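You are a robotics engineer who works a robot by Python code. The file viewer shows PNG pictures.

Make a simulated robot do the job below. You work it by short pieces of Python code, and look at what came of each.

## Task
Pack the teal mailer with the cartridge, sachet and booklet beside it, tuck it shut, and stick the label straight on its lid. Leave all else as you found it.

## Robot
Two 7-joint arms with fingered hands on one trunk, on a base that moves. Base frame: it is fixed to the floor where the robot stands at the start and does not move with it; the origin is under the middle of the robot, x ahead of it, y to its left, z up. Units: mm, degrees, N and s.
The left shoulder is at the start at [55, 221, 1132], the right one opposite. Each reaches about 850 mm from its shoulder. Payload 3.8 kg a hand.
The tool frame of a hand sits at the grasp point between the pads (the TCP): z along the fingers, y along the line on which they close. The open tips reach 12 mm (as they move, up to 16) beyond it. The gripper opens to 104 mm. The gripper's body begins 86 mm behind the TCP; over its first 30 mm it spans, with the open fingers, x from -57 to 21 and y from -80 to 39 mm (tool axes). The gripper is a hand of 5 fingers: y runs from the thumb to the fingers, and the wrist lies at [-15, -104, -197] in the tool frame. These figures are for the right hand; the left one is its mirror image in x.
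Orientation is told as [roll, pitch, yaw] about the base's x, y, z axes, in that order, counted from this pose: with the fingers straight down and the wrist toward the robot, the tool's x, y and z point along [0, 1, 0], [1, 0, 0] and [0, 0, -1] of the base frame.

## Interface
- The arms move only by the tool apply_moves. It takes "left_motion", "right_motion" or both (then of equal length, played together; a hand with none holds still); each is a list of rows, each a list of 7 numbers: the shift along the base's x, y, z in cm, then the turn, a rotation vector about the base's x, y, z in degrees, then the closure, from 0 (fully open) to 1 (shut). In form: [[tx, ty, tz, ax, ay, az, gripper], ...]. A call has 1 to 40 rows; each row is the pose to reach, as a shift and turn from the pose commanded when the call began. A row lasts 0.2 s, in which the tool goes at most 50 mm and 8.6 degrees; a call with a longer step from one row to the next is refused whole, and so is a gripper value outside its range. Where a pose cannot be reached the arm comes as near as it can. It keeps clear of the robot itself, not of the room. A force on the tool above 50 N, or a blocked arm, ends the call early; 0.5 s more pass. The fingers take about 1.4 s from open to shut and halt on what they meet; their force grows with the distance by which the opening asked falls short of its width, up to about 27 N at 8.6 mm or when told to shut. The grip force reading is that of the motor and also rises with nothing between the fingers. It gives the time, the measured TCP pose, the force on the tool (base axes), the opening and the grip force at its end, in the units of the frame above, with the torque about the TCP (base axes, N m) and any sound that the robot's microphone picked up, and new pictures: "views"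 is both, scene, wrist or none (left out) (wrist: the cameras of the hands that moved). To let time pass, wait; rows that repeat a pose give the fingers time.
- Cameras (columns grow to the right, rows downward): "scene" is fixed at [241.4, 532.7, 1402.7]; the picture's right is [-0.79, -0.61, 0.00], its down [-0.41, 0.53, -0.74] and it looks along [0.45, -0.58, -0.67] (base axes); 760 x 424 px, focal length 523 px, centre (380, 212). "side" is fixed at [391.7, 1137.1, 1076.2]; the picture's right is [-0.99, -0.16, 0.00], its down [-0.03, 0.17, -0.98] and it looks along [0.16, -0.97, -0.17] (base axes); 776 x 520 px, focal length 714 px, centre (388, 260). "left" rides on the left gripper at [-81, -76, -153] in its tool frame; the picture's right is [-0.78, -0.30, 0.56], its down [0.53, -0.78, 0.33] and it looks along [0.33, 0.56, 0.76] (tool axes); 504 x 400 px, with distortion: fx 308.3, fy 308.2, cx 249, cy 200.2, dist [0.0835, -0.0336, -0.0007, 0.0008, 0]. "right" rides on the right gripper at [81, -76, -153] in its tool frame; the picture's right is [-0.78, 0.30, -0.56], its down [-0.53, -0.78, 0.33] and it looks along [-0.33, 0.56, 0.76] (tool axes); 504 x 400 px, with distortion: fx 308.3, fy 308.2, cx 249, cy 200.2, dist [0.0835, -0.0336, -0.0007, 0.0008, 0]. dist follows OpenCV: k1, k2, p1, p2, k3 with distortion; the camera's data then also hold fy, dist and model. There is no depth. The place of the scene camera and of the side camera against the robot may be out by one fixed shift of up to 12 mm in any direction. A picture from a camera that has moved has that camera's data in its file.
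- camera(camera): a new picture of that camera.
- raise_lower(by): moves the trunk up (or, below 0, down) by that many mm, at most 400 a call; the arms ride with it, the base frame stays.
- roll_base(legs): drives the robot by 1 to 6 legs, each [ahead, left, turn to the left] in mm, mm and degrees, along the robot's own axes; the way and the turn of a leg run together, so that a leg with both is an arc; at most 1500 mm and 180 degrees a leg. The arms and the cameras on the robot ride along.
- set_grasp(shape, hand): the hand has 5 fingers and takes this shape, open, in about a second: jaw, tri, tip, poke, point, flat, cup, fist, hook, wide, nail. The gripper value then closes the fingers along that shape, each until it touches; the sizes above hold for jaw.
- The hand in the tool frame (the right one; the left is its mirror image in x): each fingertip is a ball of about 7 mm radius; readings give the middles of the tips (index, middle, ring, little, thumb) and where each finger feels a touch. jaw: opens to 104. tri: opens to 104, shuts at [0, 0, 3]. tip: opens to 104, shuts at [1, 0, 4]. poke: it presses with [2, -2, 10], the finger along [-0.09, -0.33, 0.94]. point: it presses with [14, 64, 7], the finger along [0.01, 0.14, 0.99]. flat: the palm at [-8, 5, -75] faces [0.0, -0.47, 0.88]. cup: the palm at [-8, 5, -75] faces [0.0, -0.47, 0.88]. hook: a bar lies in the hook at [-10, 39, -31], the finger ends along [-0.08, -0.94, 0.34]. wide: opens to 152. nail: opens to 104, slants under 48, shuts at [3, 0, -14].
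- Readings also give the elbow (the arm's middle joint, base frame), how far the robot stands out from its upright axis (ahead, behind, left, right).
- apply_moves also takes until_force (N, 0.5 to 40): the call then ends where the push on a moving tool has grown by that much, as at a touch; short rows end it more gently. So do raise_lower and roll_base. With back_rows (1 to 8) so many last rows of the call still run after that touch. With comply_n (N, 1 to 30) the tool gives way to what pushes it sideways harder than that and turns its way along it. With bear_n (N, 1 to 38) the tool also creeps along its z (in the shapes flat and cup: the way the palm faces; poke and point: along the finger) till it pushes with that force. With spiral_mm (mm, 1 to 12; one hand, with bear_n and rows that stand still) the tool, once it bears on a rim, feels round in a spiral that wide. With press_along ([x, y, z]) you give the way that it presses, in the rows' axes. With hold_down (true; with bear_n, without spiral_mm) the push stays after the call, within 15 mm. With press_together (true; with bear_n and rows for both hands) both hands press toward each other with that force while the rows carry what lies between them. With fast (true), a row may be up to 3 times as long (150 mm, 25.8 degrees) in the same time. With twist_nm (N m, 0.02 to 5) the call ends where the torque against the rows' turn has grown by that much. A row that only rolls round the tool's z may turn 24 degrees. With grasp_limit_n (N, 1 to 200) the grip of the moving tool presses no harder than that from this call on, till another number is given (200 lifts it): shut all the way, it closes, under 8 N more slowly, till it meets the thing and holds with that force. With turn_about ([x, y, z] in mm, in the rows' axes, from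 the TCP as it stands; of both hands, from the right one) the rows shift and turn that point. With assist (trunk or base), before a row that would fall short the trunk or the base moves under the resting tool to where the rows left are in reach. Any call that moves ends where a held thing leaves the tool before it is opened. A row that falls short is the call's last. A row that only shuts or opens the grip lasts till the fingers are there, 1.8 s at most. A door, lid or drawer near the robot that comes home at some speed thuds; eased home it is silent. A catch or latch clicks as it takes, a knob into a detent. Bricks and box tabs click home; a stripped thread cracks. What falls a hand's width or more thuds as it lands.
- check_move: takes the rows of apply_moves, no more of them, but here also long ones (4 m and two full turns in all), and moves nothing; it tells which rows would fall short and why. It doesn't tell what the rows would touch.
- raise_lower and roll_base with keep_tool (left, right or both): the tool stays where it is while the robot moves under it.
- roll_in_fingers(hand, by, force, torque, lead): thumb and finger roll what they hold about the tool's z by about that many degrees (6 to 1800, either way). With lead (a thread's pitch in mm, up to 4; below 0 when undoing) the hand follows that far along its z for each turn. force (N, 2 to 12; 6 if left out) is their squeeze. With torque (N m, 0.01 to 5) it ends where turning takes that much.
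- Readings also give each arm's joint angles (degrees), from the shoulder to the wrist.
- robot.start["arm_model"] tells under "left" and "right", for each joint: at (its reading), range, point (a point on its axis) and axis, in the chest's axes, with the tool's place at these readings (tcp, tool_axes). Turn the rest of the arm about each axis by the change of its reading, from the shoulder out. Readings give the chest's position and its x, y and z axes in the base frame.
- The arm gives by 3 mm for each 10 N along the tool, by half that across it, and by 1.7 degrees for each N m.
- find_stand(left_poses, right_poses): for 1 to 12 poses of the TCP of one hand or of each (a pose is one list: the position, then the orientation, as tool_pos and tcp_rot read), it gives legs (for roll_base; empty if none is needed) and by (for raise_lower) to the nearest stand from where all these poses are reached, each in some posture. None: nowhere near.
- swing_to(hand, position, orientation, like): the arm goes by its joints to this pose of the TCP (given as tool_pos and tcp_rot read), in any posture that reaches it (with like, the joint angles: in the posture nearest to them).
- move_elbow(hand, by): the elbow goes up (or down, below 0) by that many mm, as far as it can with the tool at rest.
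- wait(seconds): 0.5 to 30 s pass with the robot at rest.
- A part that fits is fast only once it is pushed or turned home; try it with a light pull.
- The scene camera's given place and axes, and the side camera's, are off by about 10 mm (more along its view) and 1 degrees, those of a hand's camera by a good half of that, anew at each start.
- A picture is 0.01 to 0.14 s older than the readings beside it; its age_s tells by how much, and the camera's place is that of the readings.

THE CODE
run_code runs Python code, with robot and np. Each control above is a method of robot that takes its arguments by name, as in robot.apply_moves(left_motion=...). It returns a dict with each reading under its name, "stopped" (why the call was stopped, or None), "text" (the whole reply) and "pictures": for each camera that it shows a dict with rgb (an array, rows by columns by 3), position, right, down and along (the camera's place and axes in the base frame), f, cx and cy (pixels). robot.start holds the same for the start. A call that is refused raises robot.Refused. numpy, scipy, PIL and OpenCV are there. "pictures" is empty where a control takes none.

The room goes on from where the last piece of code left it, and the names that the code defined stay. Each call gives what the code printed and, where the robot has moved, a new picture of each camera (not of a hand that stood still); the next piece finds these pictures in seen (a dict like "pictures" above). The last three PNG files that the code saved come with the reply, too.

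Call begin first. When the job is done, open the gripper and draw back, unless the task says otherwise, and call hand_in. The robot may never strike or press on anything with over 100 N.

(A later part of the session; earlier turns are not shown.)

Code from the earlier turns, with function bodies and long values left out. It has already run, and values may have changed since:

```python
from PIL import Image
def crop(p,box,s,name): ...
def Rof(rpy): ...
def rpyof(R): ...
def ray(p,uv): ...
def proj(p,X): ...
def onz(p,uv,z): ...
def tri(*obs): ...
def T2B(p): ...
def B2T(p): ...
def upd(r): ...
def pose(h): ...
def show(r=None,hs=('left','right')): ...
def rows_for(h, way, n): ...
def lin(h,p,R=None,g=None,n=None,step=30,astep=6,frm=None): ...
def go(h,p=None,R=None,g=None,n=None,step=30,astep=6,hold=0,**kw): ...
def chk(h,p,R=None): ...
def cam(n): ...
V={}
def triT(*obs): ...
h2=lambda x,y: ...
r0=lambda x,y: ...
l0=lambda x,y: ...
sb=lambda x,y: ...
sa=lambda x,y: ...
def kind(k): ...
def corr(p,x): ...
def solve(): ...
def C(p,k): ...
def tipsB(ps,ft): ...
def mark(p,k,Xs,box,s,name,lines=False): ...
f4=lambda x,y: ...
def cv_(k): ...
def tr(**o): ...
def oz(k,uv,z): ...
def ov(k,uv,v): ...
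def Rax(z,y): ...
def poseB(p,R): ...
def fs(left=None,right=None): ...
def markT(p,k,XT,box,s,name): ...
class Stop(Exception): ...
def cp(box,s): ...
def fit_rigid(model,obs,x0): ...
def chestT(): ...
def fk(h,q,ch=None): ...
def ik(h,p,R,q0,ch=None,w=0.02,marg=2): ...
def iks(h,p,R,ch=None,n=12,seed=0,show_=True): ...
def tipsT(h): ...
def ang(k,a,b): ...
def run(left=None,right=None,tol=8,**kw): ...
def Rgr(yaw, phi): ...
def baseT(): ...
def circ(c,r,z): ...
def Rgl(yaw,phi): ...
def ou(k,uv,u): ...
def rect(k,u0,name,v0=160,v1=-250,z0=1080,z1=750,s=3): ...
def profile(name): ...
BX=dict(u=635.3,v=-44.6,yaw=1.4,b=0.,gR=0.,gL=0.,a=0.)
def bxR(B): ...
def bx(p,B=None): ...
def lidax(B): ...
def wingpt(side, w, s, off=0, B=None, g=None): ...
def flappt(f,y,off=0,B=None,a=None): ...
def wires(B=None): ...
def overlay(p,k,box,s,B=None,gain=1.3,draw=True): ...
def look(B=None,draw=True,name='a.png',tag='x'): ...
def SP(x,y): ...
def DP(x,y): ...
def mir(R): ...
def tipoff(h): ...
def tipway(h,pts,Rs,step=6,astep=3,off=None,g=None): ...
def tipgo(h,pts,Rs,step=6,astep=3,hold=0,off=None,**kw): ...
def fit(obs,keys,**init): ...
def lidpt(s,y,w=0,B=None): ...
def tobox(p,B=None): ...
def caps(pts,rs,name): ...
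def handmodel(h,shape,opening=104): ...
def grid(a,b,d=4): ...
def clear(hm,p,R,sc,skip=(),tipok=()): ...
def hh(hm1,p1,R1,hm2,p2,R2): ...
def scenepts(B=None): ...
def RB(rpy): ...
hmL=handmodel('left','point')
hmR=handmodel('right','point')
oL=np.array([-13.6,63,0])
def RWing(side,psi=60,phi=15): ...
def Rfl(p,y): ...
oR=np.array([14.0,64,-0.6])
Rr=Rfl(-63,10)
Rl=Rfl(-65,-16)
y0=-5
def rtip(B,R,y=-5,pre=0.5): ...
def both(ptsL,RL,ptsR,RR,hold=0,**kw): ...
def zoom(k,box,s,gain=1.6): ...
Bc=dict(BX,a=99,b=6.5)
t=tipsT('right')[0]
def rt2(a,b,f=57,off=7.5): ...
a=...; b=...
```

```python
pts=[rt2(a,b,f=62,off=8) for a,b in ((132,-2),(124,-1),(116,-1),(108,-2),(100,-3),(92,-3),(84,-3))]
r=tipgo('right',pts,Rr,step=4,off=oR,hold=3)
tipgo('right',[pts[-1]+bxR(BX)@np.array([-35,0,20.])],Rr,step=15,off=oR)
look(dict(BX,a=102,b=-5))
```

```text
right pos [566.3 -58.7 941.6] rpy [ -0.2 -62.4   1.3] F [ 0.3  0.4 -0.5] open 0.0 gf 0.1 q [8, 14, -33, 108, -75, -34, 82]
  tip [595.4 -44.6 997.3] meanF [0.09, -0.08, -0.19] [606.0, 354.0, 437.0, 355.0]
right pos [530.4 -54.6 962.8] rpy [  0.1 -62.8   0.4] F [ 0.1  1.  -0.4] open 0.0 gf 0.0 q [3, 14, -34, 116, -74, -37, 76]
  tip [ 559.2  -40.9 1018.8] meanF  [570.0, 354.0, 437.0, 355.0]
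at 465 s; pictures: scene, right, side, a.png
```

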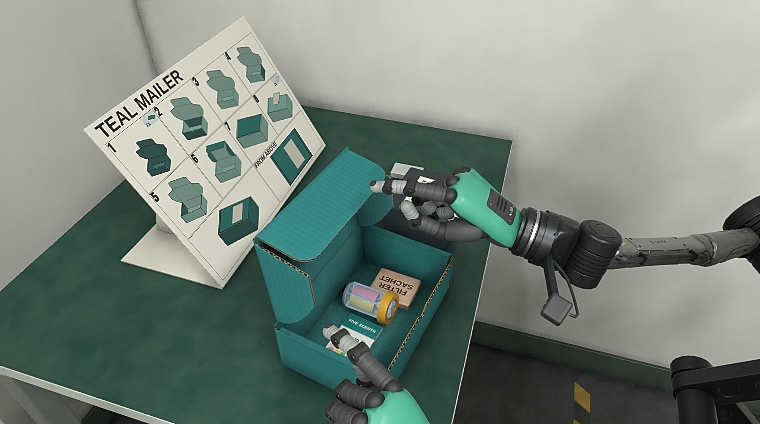

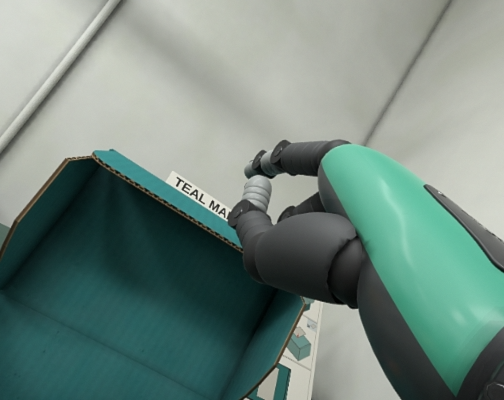

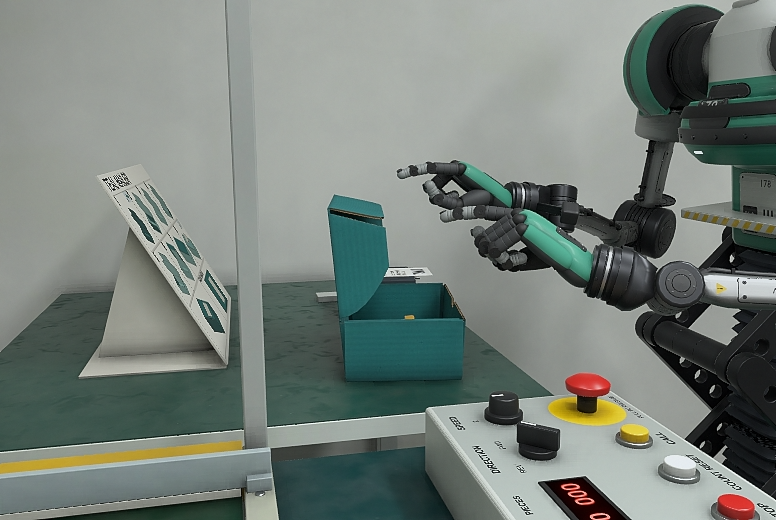

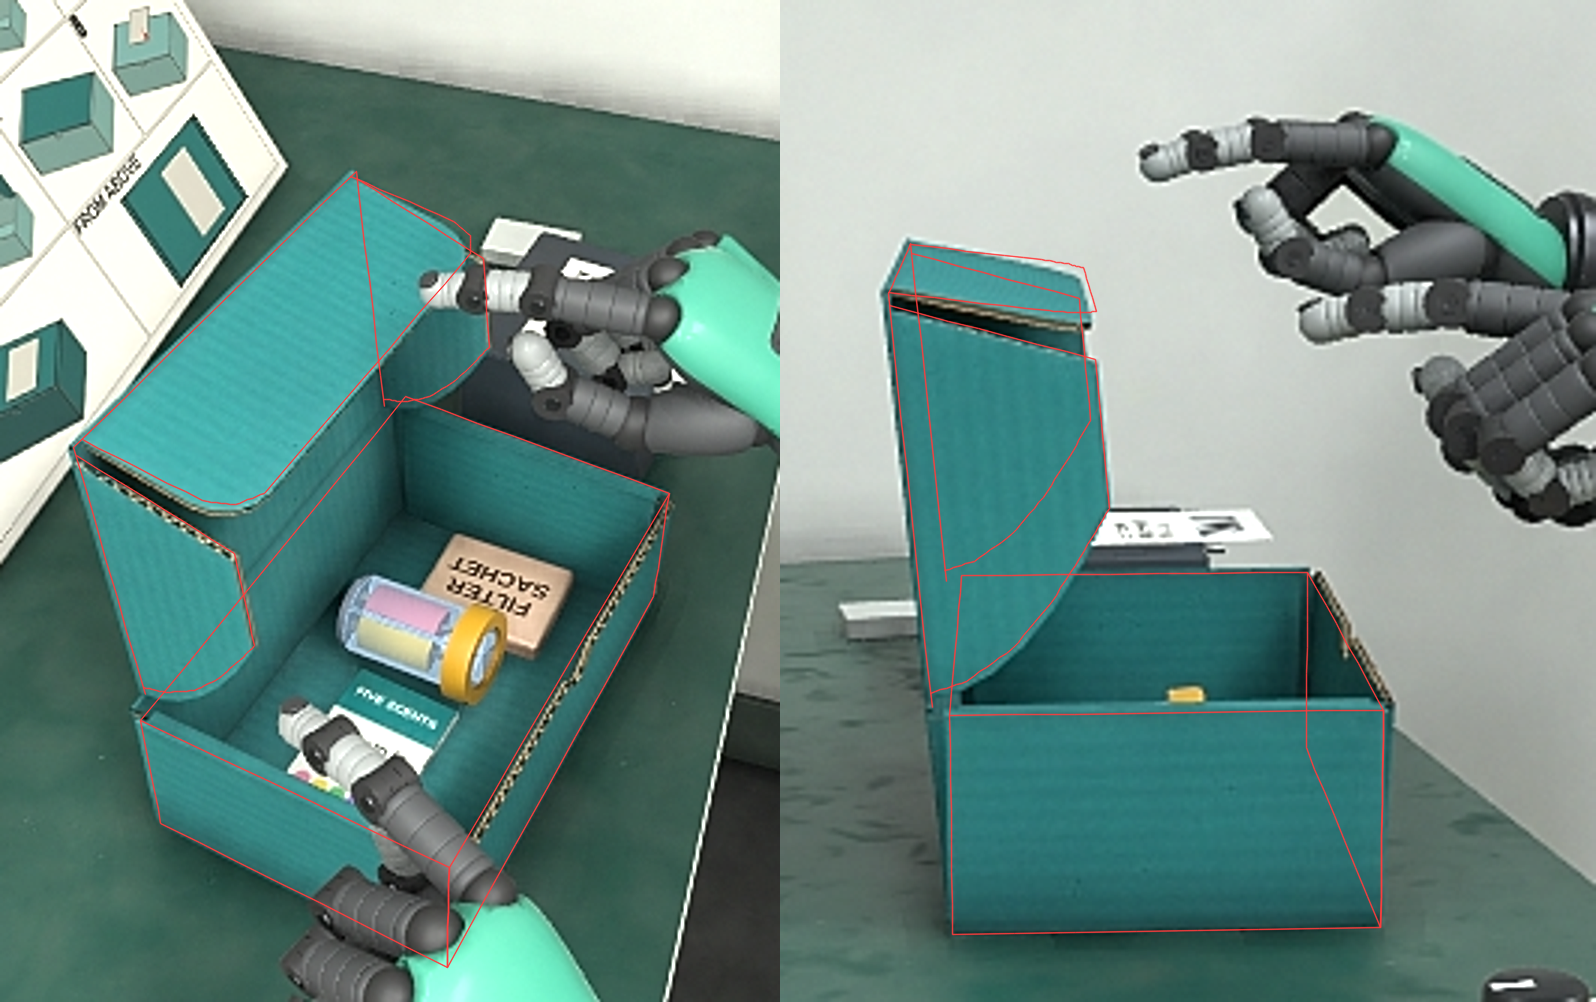

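```python
BX.update(a=105.5,b=-5)
def pitch_of(b): return float(np.interp(b,[-5,15,45,90],[-60,-60,-38,-30]))
def closept(b,pre=1.0,y=0,hx=None):
    B=dict(BX,b=b) if hx is None else dict(BX,b=b,hx=hx)
    R=Rfl(pitch_of(b),10); d=R@np.array([0.01,0.14,0.99]); n=R@np.array([0,0.99,-0.14])
    slope=82+pitch_of(b)
    if slope<90-b: p=lidpt(145,y,0,B)+(9-pre)*n+5*d
    else: p=lidpt(140-7*np.radians(slope-(90-b)),y,-(8.5-pre),B)
    return p,R
for b in (-5,10,25,35,45,60,75,90):
    p,R=closept(b); sc=scenepts(dict(BX,b=b)); print(b,tobox(p),clear(hmR,p-R@oR,R,sc,tipok=[('flap',['t0']),('lid',['t0'])]),hh(hmL,*pose('left'),hmR,p-R@oR,R))
p,R=closept(-5,pre=0)
tipgo('right',[p+[0,0,25],p+[0,0,4]],R,step=15,off=oR)
r=tipgo('right',[p+[0,0,-1]],R,step=1.5,off=oR,hold=4)
```

```text
-5 [ 26.6   1.4 988.5] (-9.5, 'flap', 'f2') (115.7, 't4', 'cam')
10 [-11.3   1.4 986.8] (-8.7, 'flap', 'f3') (123.4, 'th', 'cam')
25 [-46.7   1.5 974.4] (0.6, 'flap', 'f2') (104.9, 'cam', 'cam')
35 [-68.1   1.6 960.7] (6.1, 'lid', 'f0') (100.1, 'cam', 'cam')
45 [-87.1   1.6 943.3] (6.1, 'lid', 'f0') (98.7, 'cam', 'cam')
60 [-109.3   -0.   914. ] (7.0, 'lid', 'f0') (89.5, 'cam', 'cam')
75 [-122.8   -0.   880.9] (9.3, 'lid', 'f0') (83.4, 'cam', 'cam')
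90 [-127.2   -0.   846. ] (10.8, 'walls', 'f2') (82.0, 'cam', 'cam')
right pos [632.  -62.  939.5] rpy [ -0.3 -60.4   1.3] F [-1.3  1.3  2.2] open 0.0 gf 0.0 q [20, 12, -33, 95, -68, -33, 82]
right_touch [None, None, None, None, [16.1, 5.2, -21.2]]
  tip [663.1 -47.8 994.1] meanF  [676.0, 354.0, 437.0, 355.0]
right pos [636.2 -61.5 932.3] rpy [  0.7 -59.8  -0.1] F [0.1 0.4 4.7] open 0.0 gf 0.0 q [21, 12, -34, 94, -69, -33, 83]
right_touch [[12.5, 59.9, 3.3], None, None, None, [14.8, 5.5, -18.8]]
  tip [668.4 -48.4 987.5] meanF [-0.51, 0.4, 3.81] [679.0, 354.0, 437.0, 355.0]
at 470 s; pictures: scene, right, side
```

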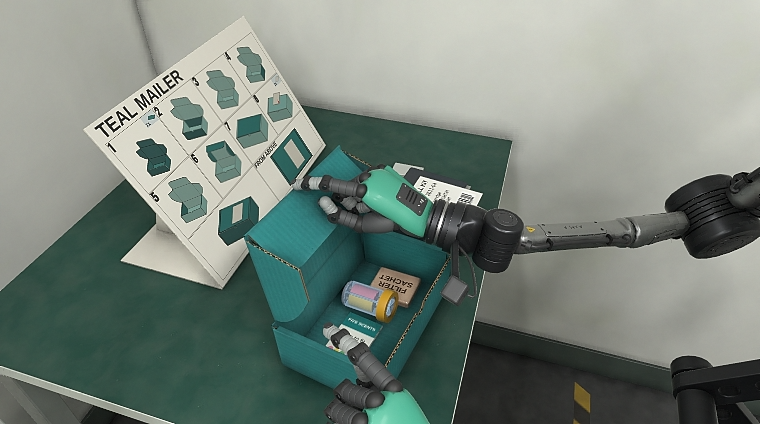

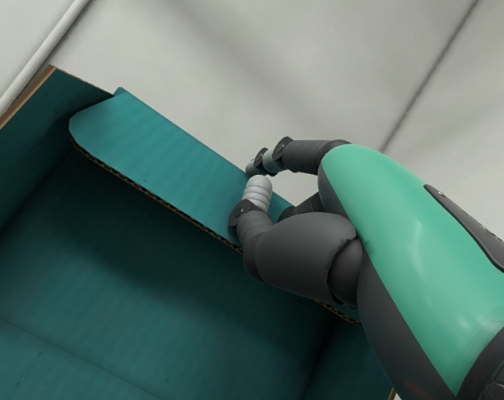

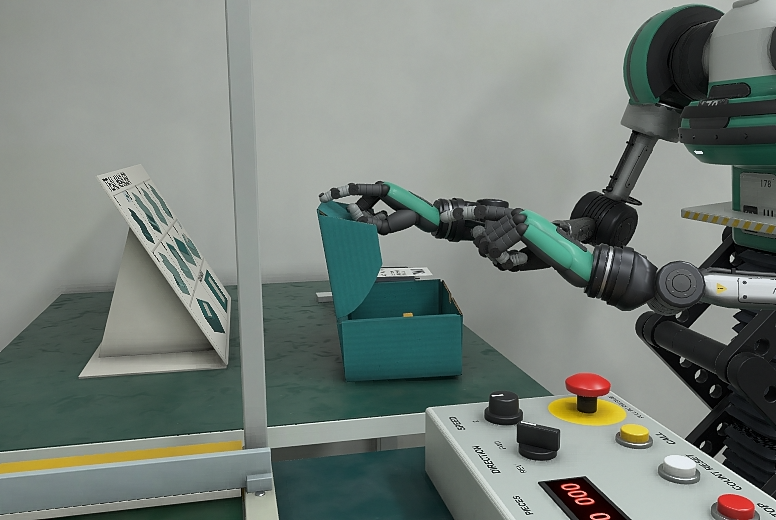

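```python
t=tipsT('right')[0]
tipgo('right',[t+[-6,1,12],t+[-10,2,35]],R,step=4,off=oR,hold=2)
for P0 in (-45,-38,-30):
    def pitch_of(b): return float(np.interp(b,[-5,15,45,90],[P0,P0,-36,-30]))
    print(P0)
    for b in (-5,10,25,35):
        p,R_=closept(b); sc=scenepts(dict(BX,b=b)); print('  ',b,tobox(p),clear(hmR,p-R_@oR,R_,sc,tipok=[('flap',['t0','f0']),('lid',['t0','f0'])]))
look()
```

```text
right pos [627.5 -61.9 965.7] rpy [ -0.3 -59.9   0.9] F [0.2 0.7 0.6] open 0.0 gf 0.1 q [21, 13, -33, 100, -60, -36, 73]
  tip [ 658.5  -47.1 1020.1] meanF [0.04, 0.31, 0.07] [670.0, 354.0, 437.0, 355.0]
-45
   -5 [ 27.7   1.6 986.3] (-8.6, 'flap', 'f2')
   10 [-10.1   1.6 984.7] (-5.5, 'flap', 'f2')
   25 [-46.    1.6 972.8] (8.5, 'flap', 'f2')
   35 [-67.8   1.6 959.7] (13.0, 'flap', 'f2')
-38
   -5 [ 28.1   1.6 985.2] (-8.9, 'flap', 'f1')
   10 [ -9.8   1.6 983.6] (2.1, 'flap', 'f2')
   25 [-45.8   1.6 972.1] (10.6, 'flap', 'f2')
   35 [-67.7   1.6 959.4] (13.9, 'flap', 'f2')
-30
   -5 [ 28.3   1.7 983.9] (-3.4, 'flap', 'f1')
   10 [ -9.5   1.7 982.3] (8.8, 'flap', 'f2')
   25 [-45.7   1.7 971.2] (12.8, 'flap', 'f2')
   35 [-67.6   1.7 958.9] (14.8, 'flap', 'f2')
at 473 s; pictures: scene, right, side, a.png
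```

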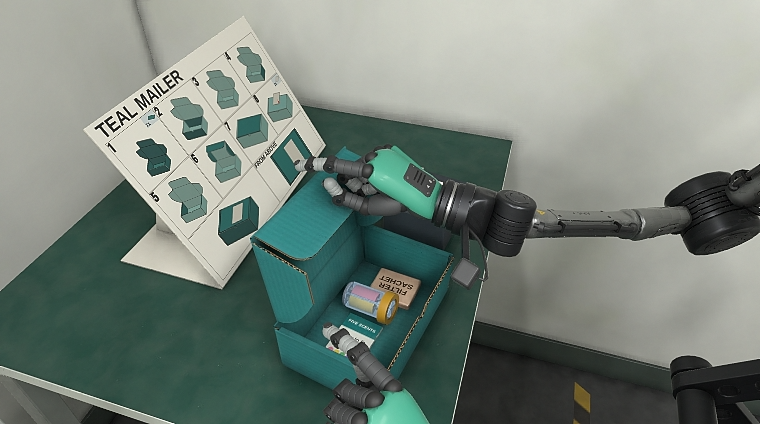

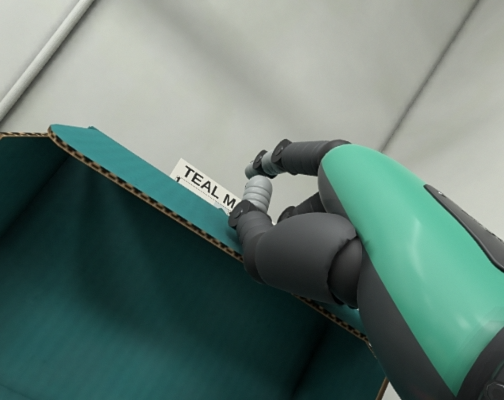

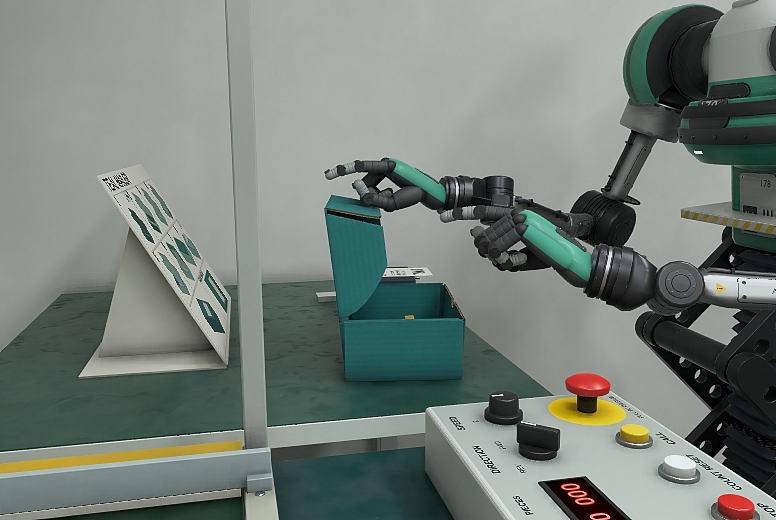

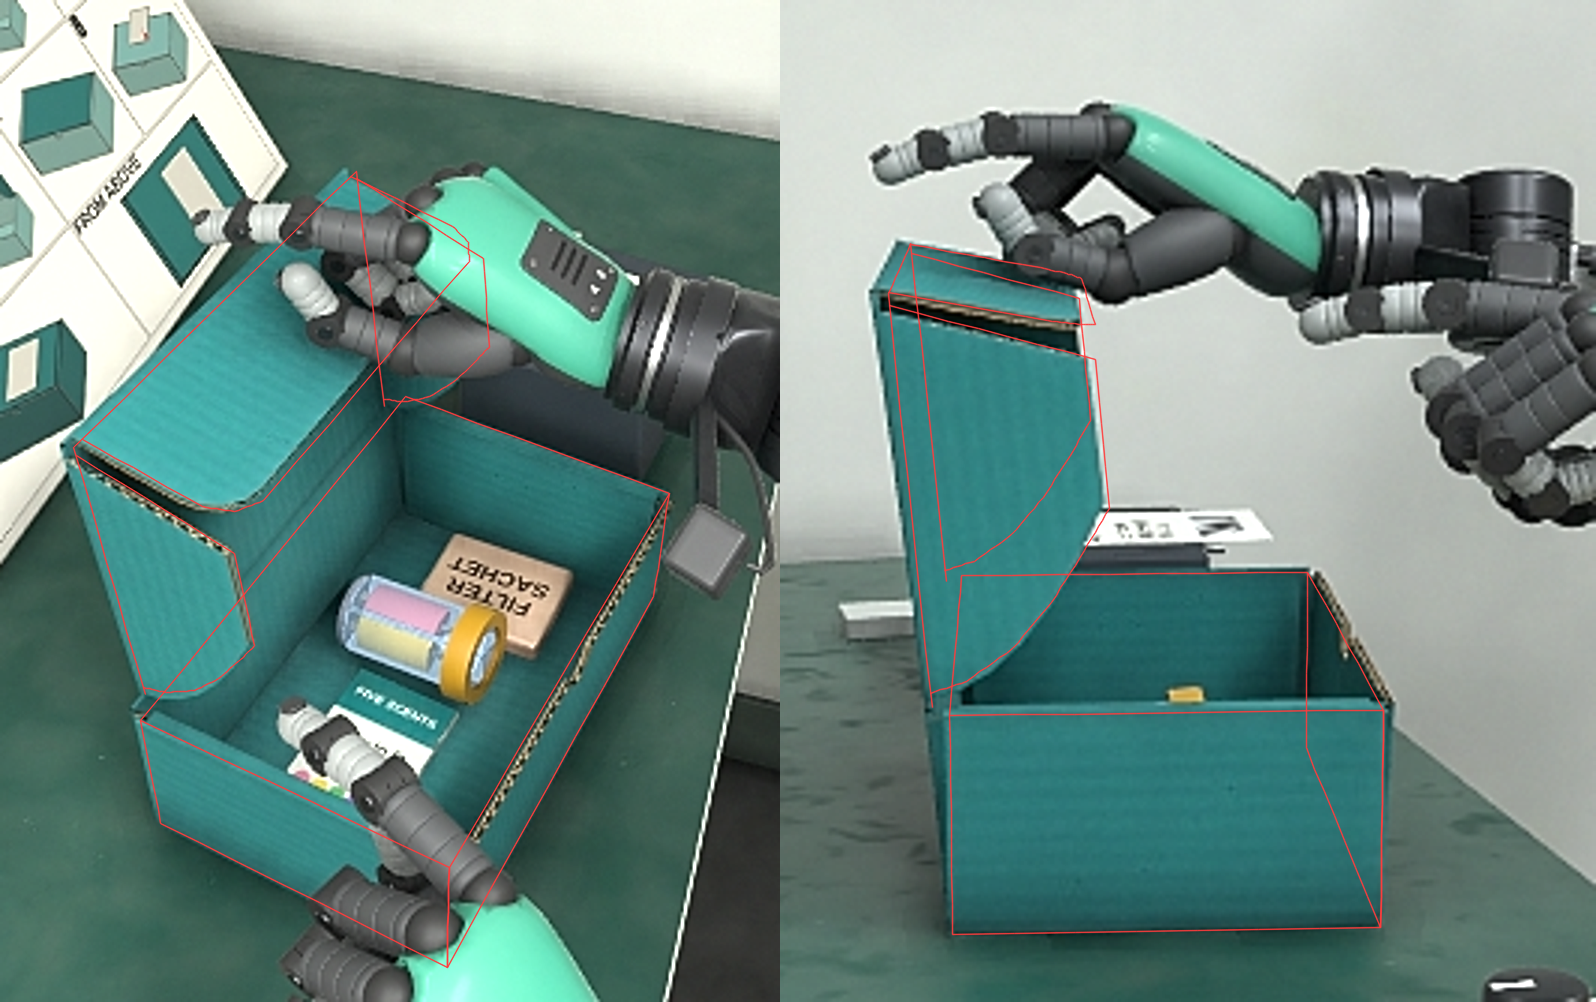

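```python
BX['b']=-7
def pitch_of(b): return float(np.interp(b,[-7,5,25,90],[-18,-22,-34,-30]))
bs=[-7,-2,4,10,16,22,28,35]
PR=[closept(b,pre=1.5) for b in bs]
cl=[clear(hmR,p-R@oR,R,scenepts(dict(BX,b=b)),tipok=[('flap',['t0','f0']),('lid',['t0','f0'])]) for b,(p,R) in zip(bs,PR)]; print(cl)
p,R=PR[0]; t=tipsT('right')[0]
app=[t+[0,0,25],p+[8,-1,45],p+[6,-1,3]]
w=tipway('right',app,[pose('right')[1],R,R],step=20,astep=6,off=oR); sc=scenepts(BX)
c=min(clear(hmR,a,b,sc,tipok=[('flap',['t0']),('lid',['t0'])]) for a,b,g in w); print(c, robot.check_move(right_motion=rows_for('right',w,len(w)))['text'][:100])
if c[0]>0 and min(cl)[0]>0:
    tipgo('right',app,[pose('right')[1],R,R],step=20,astep=6,off=oR,hold=2)
    tipgo('right',[p for p,R in PR],[R for p,R in PR],step=5,astep=3,off=oR,hold=4)
    look(dict(BX,b=35))
```

```text
[(6.4, 'flap', 'f1'), (9.2, 'flap', 'f1'), (10.5, 'flap', 'f2'), (11.0, 'flap', 'f2'), (11.4, 'flap', 'f2'), (11.9, 'flap', 'f2'), (13.0, 'flap', 'f2'), (15.0, 'flap', 'f2')]
(8.4, 'flap', 'f1') every row is in reach
right fingertips at the last pose, as now bent (base frame): [[652.0, 190.0, 9
right pos [617.2 -63.4 965.2] rpy [  0.1 -18.2   0.6] F [ 0.9 -0.5 -0.4] open 0.0 gf 0.1 q [42, 14, -33, 100, 1, -77, 35]
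  tip [676.5 -48.4 985.1] meanF [-0.23, -0.19, 0.25] [688.0, 354.0, 437.0, 355.0]
right pos [520.2 -50.1 922.6] rpy [ -0.3 -33.4   0.8] F [ 0.5 -0.5  1.8] open 96.1 gf 0.2 q [19, 22, -41, 121, -26, -66, 50]
right_touch [[13.8, 54.9, -9.1], None, None, None, None]
  tip [571.3 -34.8 956.8] meanF [0.63, -0.19, 1.73] [584.0, 354.0, 437.0, 378.0]
at 482 s; pictures: scene, right, side, a.png
```

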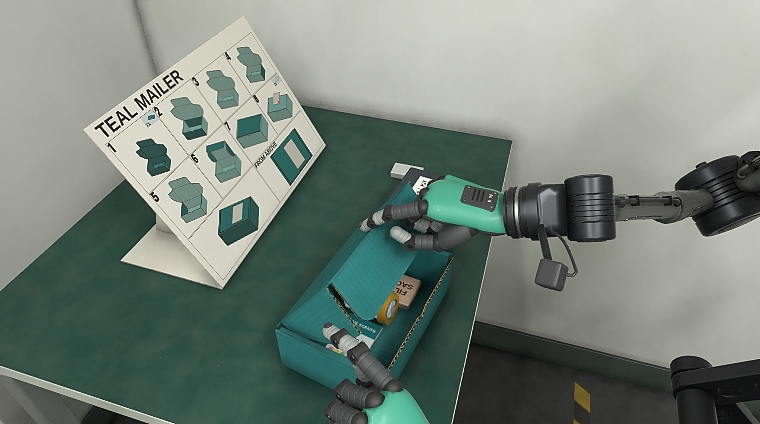

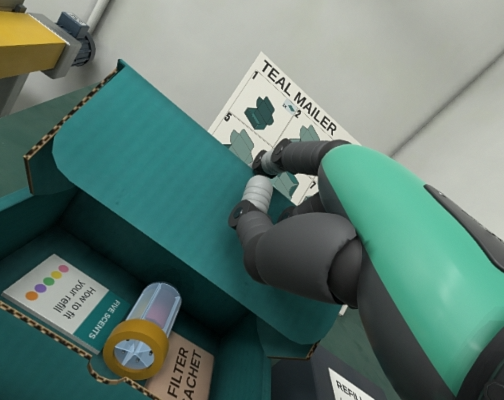

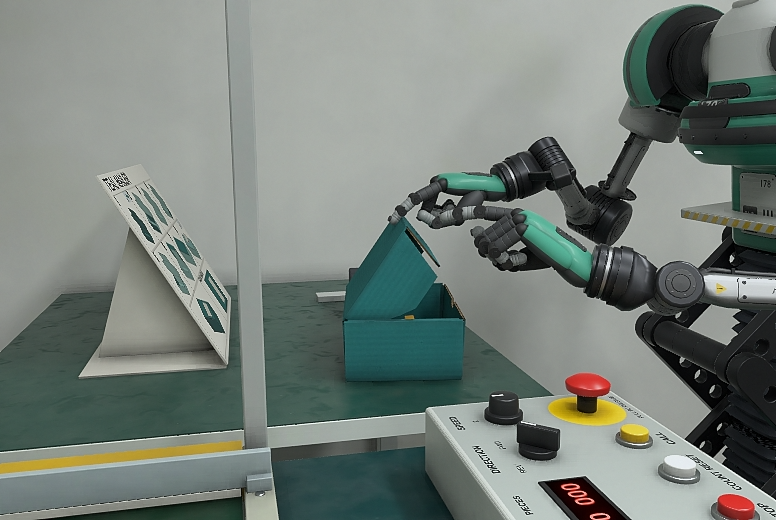

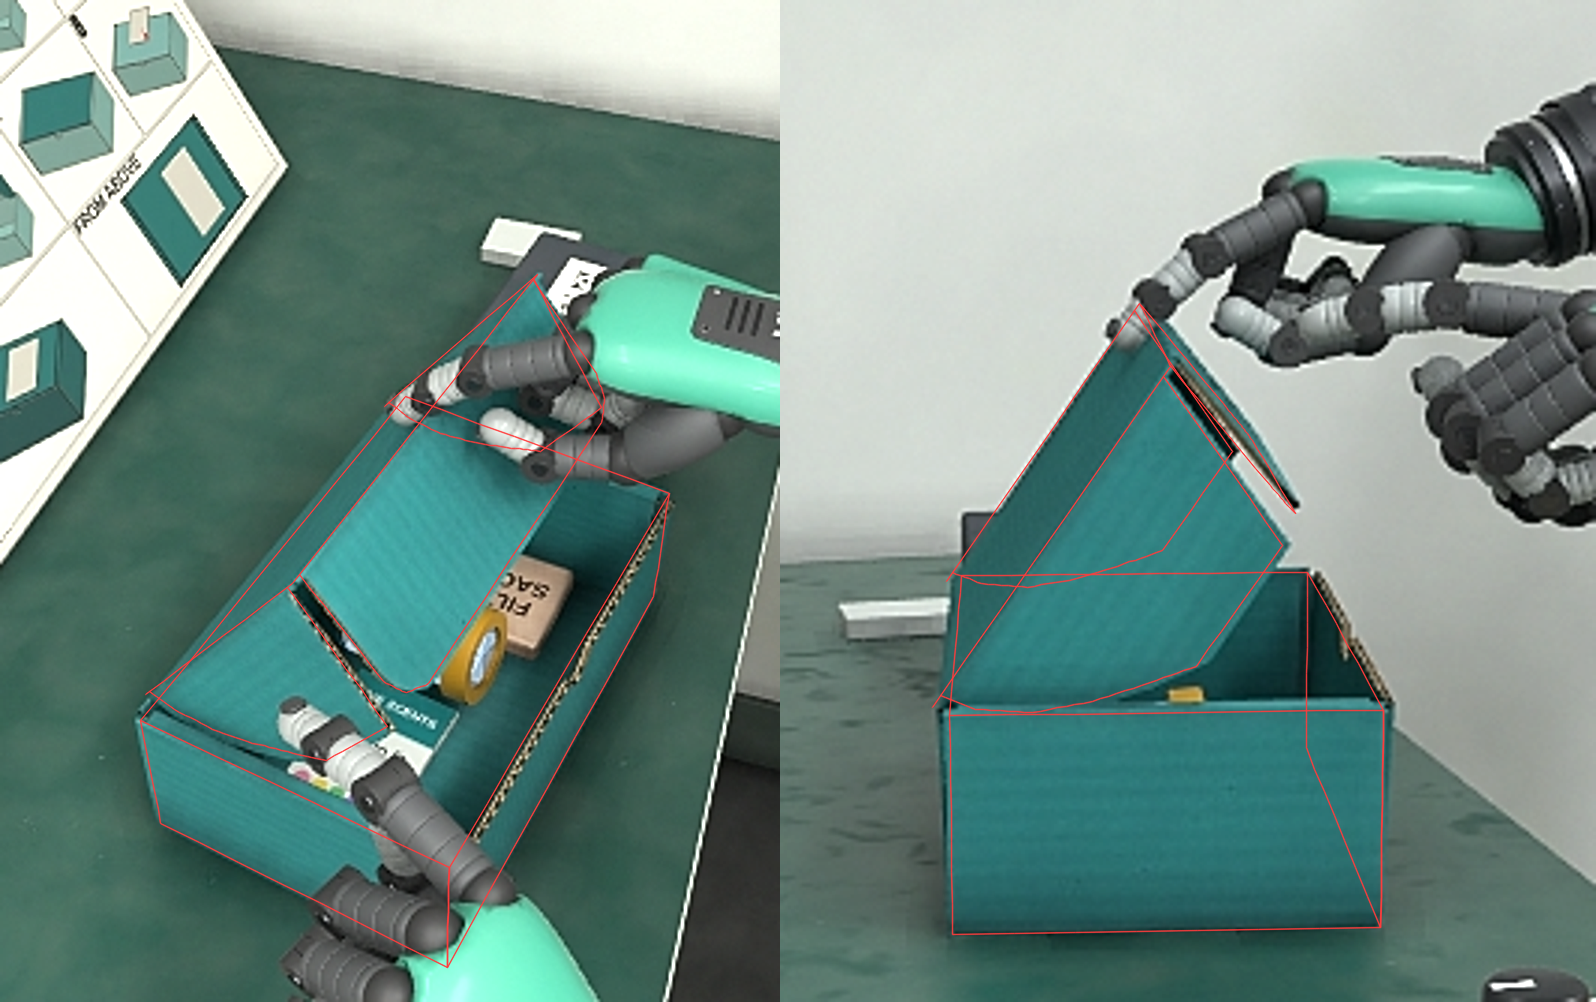

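```python
t=tipsT('left')[0]
tipgo('left',[t+[-20,70,0]],Rl,step=25,off=oL)
BX['hx']=3
bs=[41,46,51,56]
PR=[closept(b,pre=1.0) for b in bs]
for b,(p,R) in zip(bs,PR):
    r=tipgo('right',[p],R,step=4,astep=3,off=oR,hold=3)
    if np.linalg.norm(r['right_mean force'])>4: break
look(dict(BX,b=b))
```

```text
left pos [506.5 230.3 922.4] rpy [ -0.1 -65.  -25.2] F [ 0.1 -0.3 -0.8] open 0.0 gf 0.1 q [-12, 40, -5, 111, 9, 18, 27]
right_touch [[14.2, 56.2, -8.6], None, None, None, None]
  tip [524.8 206.3 978.8] meanF  [584.0, 354.0, 480.0, 378.0]
right pos [503.8 -46.5 912. ] rpy [  0.3 -33.2   0.7] F [ 1.  -0.6  1.1] open 0.0 gf 0.0 q [16, 23, -42, 123, -28, -66, 52]
right_touch [[15.0, 56.3, -6.4], None, None, None, None]
  tip [556.8 -31.6 946.7] meanF [0.82, -1.07, 1.46] [568.0, 354.0, 479.0, 381.0]
right pos [494.9 -45.3 906.2] rpy [  0.2 -32.9   0.8] F [ 0.7 -0.8  1.3] open 0.0 gf 0.0 q [14, 23, -42, 124, -29, -66, 52]
right_touch [[15.2, 58.1, 1.1], None, None, None, None]
  tip [548.  -30.3 940.6] meanF [1.11, -0.64, 1.06] [560.0, 354.0, 479.0, 382.0]
right pos [486.4 -45.5 897.7] rpy [ -0.2 -32.1   0.7] F [0.9 1.8 1.8] open 0.0 gf 0.0 q [13, 23, -43, 124, -30, -66, 53]
right_touch [[14.5, 57.2, 3.5], None, None, None, None]
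  tip [539.4 -30.5 929.2] meanF [1.51, 0.25, 1.18] [553.0, 354.0, 479.0, 383.0]
right pos [481.2 -42.8 887.2] rpy [ -0.1 -32.1   0.7] F [0.3 0.6 1.4] open 0.0 gf 0.0 q [11, 23, -43, 124, -32, -65, 54]
right_touch [[14.8, 57.2, 3.2], None, None, None, None]
  tip [534.1 -28.7 920.7] meanF [1.01, -0.33, 0.99] [546.0, 354.0, 479.0, 384.0]
at 490 s; pictures: scene, right, left, side, a.png
```

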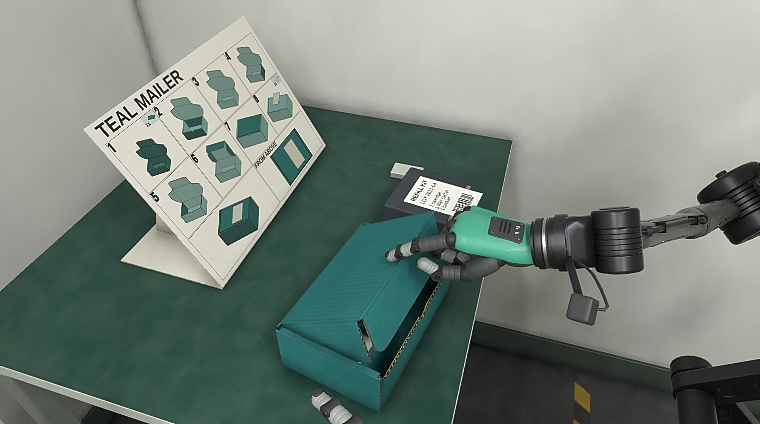

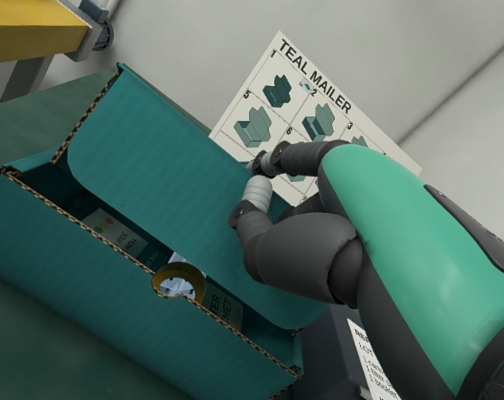

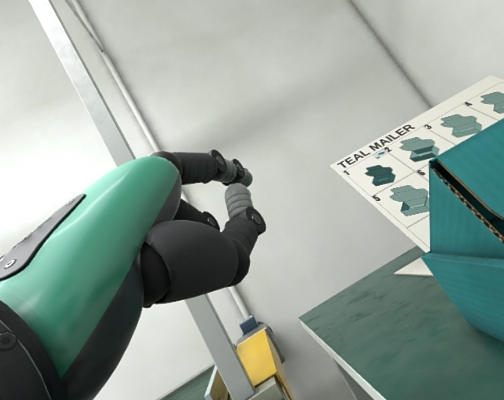

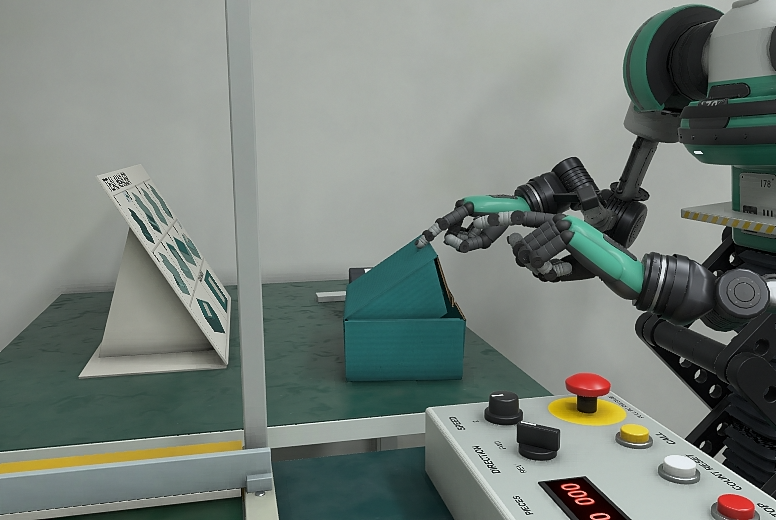

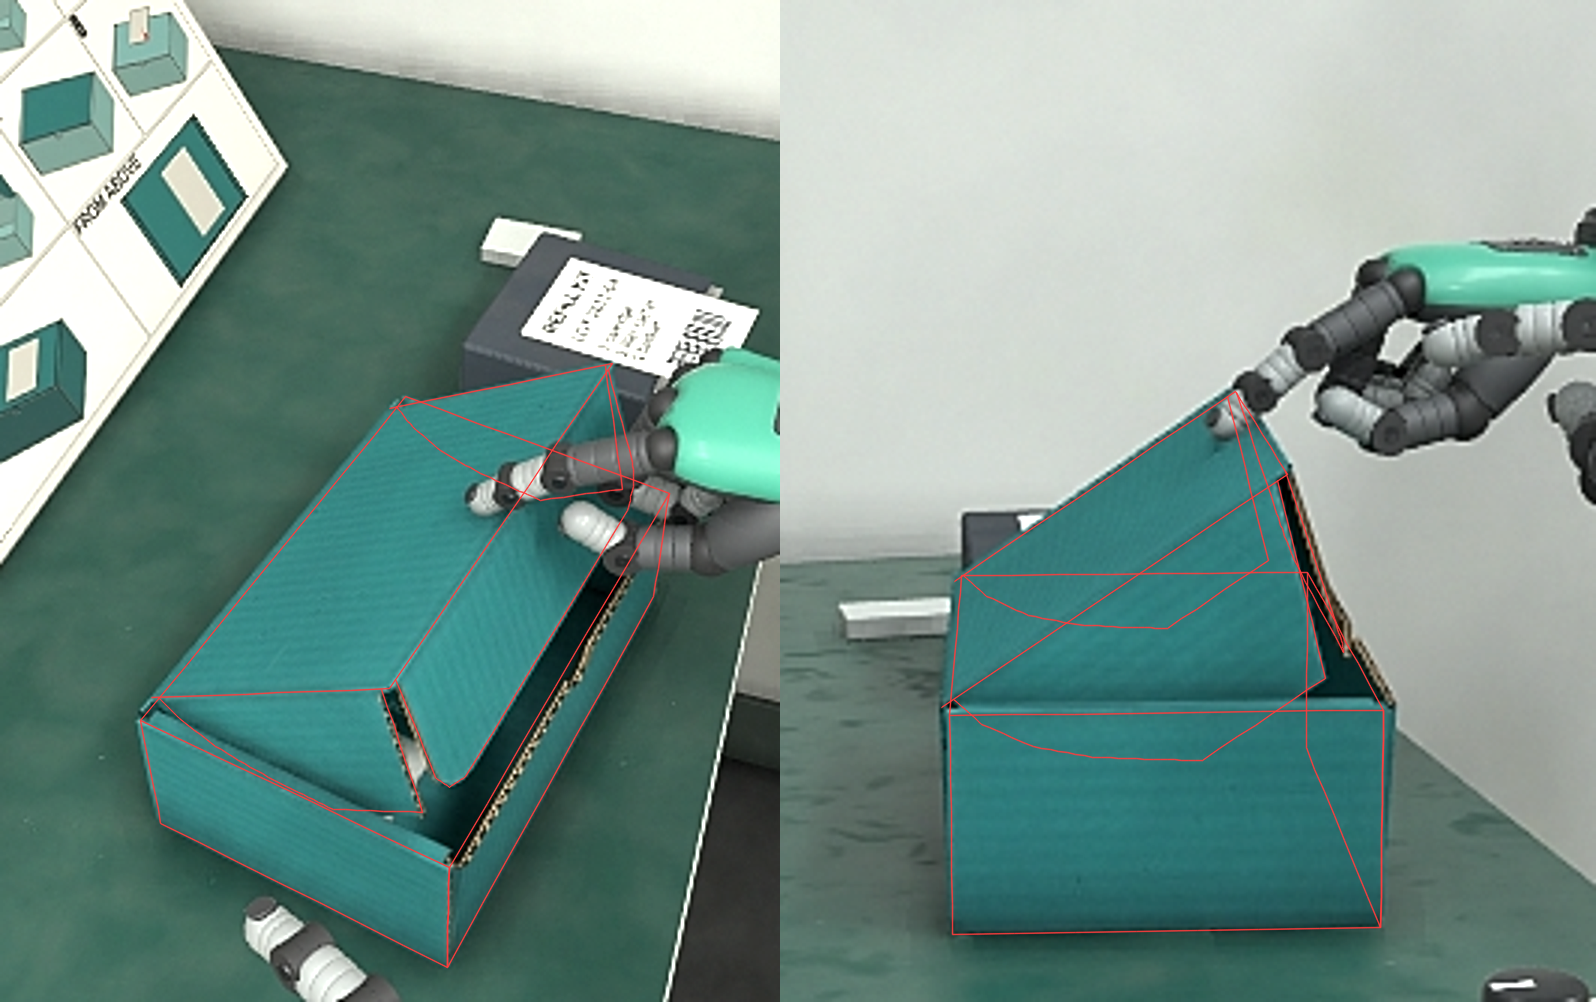

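```python
for nm,uv,z in (('bk',SP(460,708),770),('bk2',SP(392,818),770),('sa',SP(574,570),778),('sa2',SP(535,648),778)): print(nm,tobox(oz('Sx',uv,z)))
for b in (63,70,76,82,86):
    p,R=closept(b,pre=1.0)
    r=tipgo('right',[p],R,step=4,astep=3,off=oR,hold=3)
    if 'heard' in r: print('HEARD',r['heard'])
    if np.linalg.norm(r['right_mean force'])>4: break
look(dict(BX,b=b))
```

```text
bk [-96.4   1.8 770. ]
bk2 [-97.2  71.  770. ]
sa [-111.1  -99.4  778. ]
sa2 [-115.2  -43.   778. ]
right pos [471.6 -42.7 872.6] rpy [  0.4 -31.6   0.6] F [ 0.3 -0.1  0.7] open 0.0 gf 0.1 q [10, 24, -45, 124, -34, -64, 57]
right_touch [[14.9, 57.1, 3.4], None, None, None, None]
  tip [524.4 -28.1 905.1] meanF [0.98, 0.33, 1.0] [538.0, 354.0, 479.0, 388.0]
right pos [463.7 -42.4 859.4] rpy [ -0.2 -31.1   0.7] F [-0.6 -1.1  1. ] open 95.9 gf 0.1 q [8, 24, -46, 123, -36, -64, 58]
right_touch [[13.9, 57.3, 4.3], None, None, None, None]
  tip [517.5 -27.1 891.8] meanF [1.44, 0.03, 1.27] [538.0, 354.0, 479.0, 387.0]
right pos [459.3 -39.9 844.9] rpy [ -0.2 -31.1   0.7] F [1.6 0.4 1.3] open 95.9 gf 0.1 q [7, 24, -46, 121, -38, -62, 60]
right_touch [[13.7, 58.2, 3.6], None, None, None, None]
  tip [512.7 -25.3 876.3] meanF [1.18, -0.4, 0.6] [538.0, 354.0, 479.0, 387.0]
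right pos [456.7 -39.3 832.3] rpy [  0.2 -30.7   1. ] F [-1.   0.2  0.6] open 0.0 gf 0.0 q [6, 25, -46, 120, -38, -60, 61]
right_touch [[14.1, 61.2, 5.3], None, None, None, None]
  tip [512.7 -24.  866.2] meanF [0.01, -0.06, 1.1] [538.0, 354.0, 479.0, 390.0]
right pos [454.6 -40.2 824.2] rpy [ -0.1 -30.4   0.8] F [0.8 0.5 3.6] open 0.0 gf 0.2 q [6, 24, -46, 119, -39, -60, 62]
right_touch [[14.5, 60.9, 3.7], None, None, None, None]
  tip [509.3 -25.7 857.2] meanF [0.62, 0.59, 2.98] [538.0, 354.0, 480.0, 388.0]
at 499 s; pictures: scene, right, side, a.png
```

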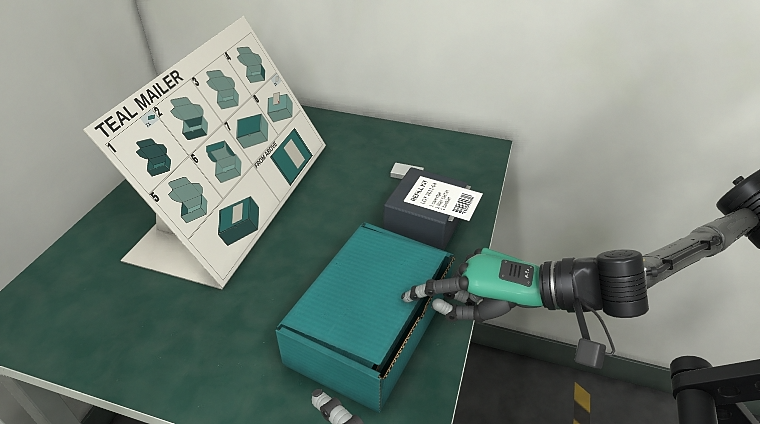

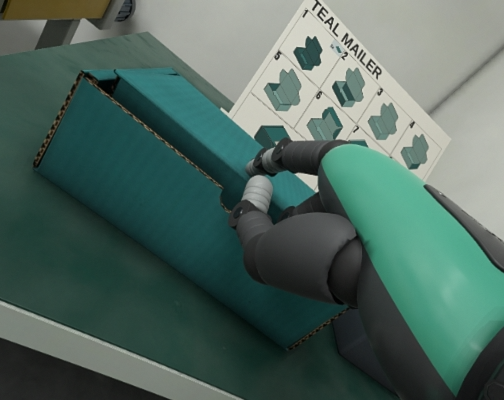

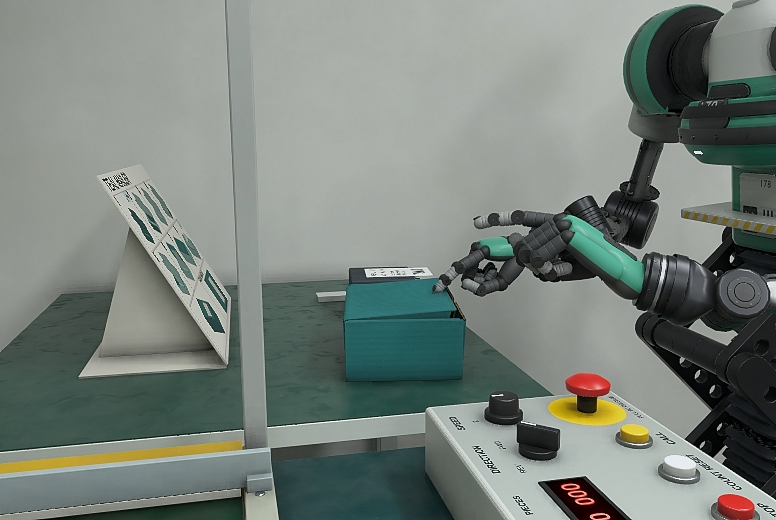

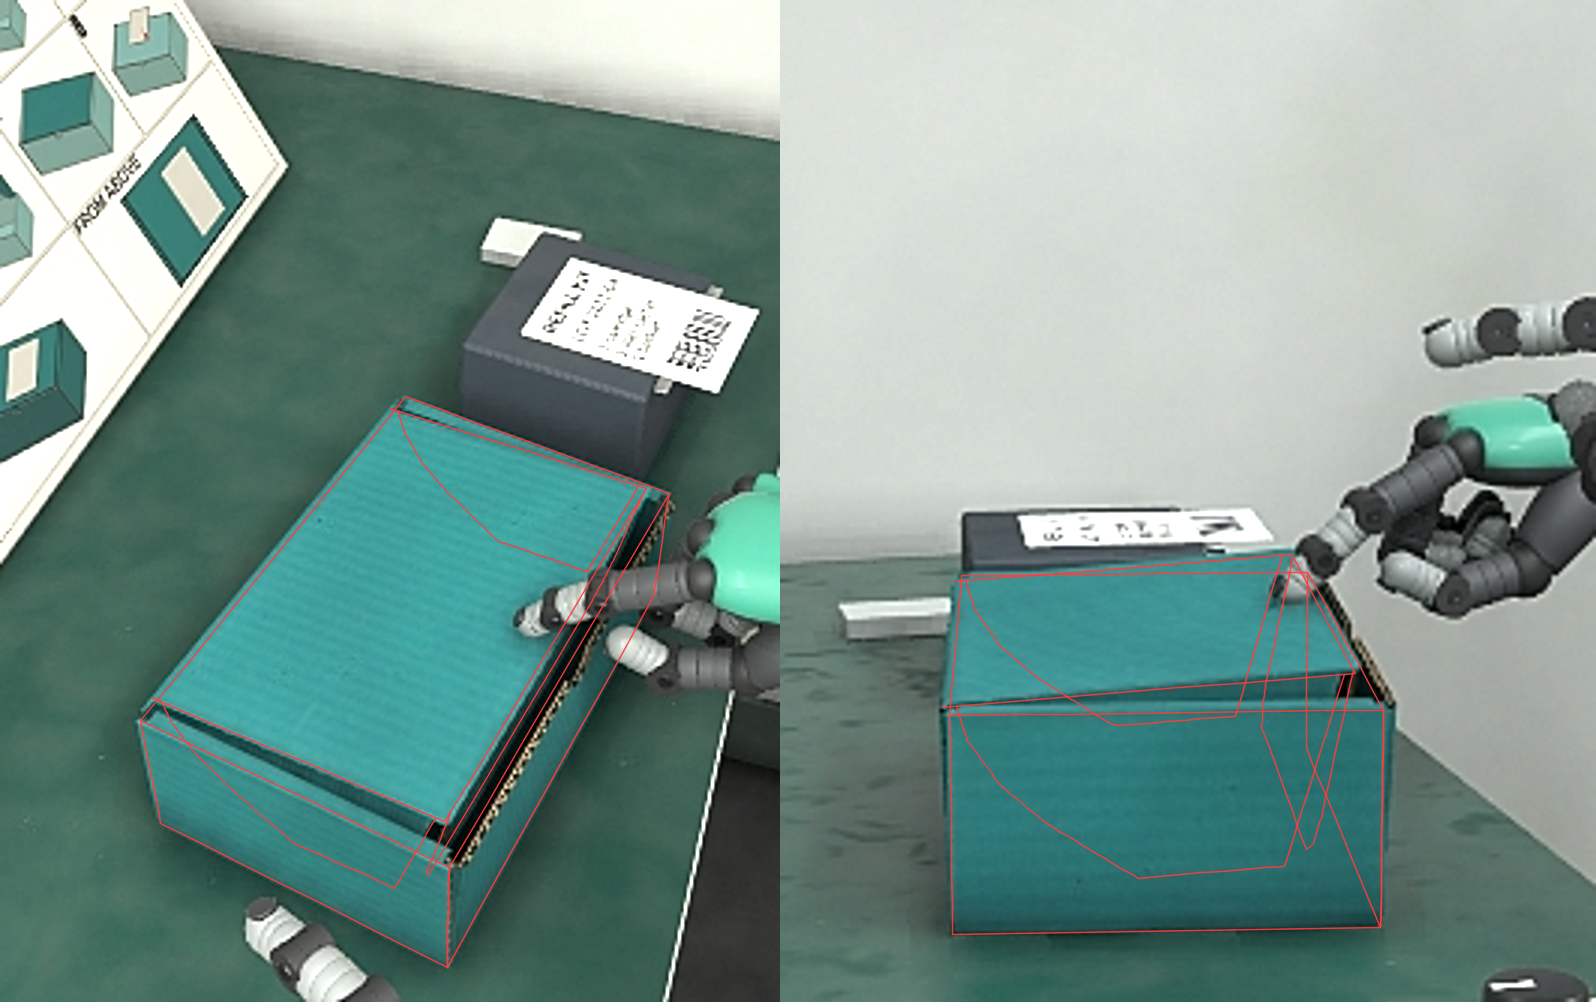

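```python
p,R=closept(86,pre=1.0)
for dz in (2.5,5,7.5,10,12):
    r=tipgo('right',[p+[0,0,-dz]],R,step=1.5,off=oR,hold=3)
    if 'heard' in r: print('HEARD',r['heard'])
    if np.linalg.norm(r['right_mean force'])>9: break
look(dict(BX,b=90))
```

```text
right pos [455.5 -38.2 822.7] rpy [  0.1 -30.8   0.5] F [-0.2  0.1  5.6] open 0.0 gf 0.3 q [6, 24, -46, 118, -40, -59, 63]
right_touch [[14.2, 61.1, 3.5], None, None, None, None]
  tip [510.9 -24.3 854.9] meanF [-0.56, 0.3, 6.94] [537.0, 354.0, 480.0, 388.0]
right pos [456.  -39.7 819.9] rpy [  0.4 -31.    0.7] F [-2.6 -1.  10.8] open 0.0 gf 0.1 q [5, 24, -46, 118, -40, -58, 63]
right_touch [[13.6, 62.8, 3.5], None, None, None, None]
  tip [511.2 -25.6 854.1] meanF [-2.1, -0.33, 10.47] [537.0, 354.0, 480.0, 389.0]
at 502 s; pictures: scene, side, a.png
```

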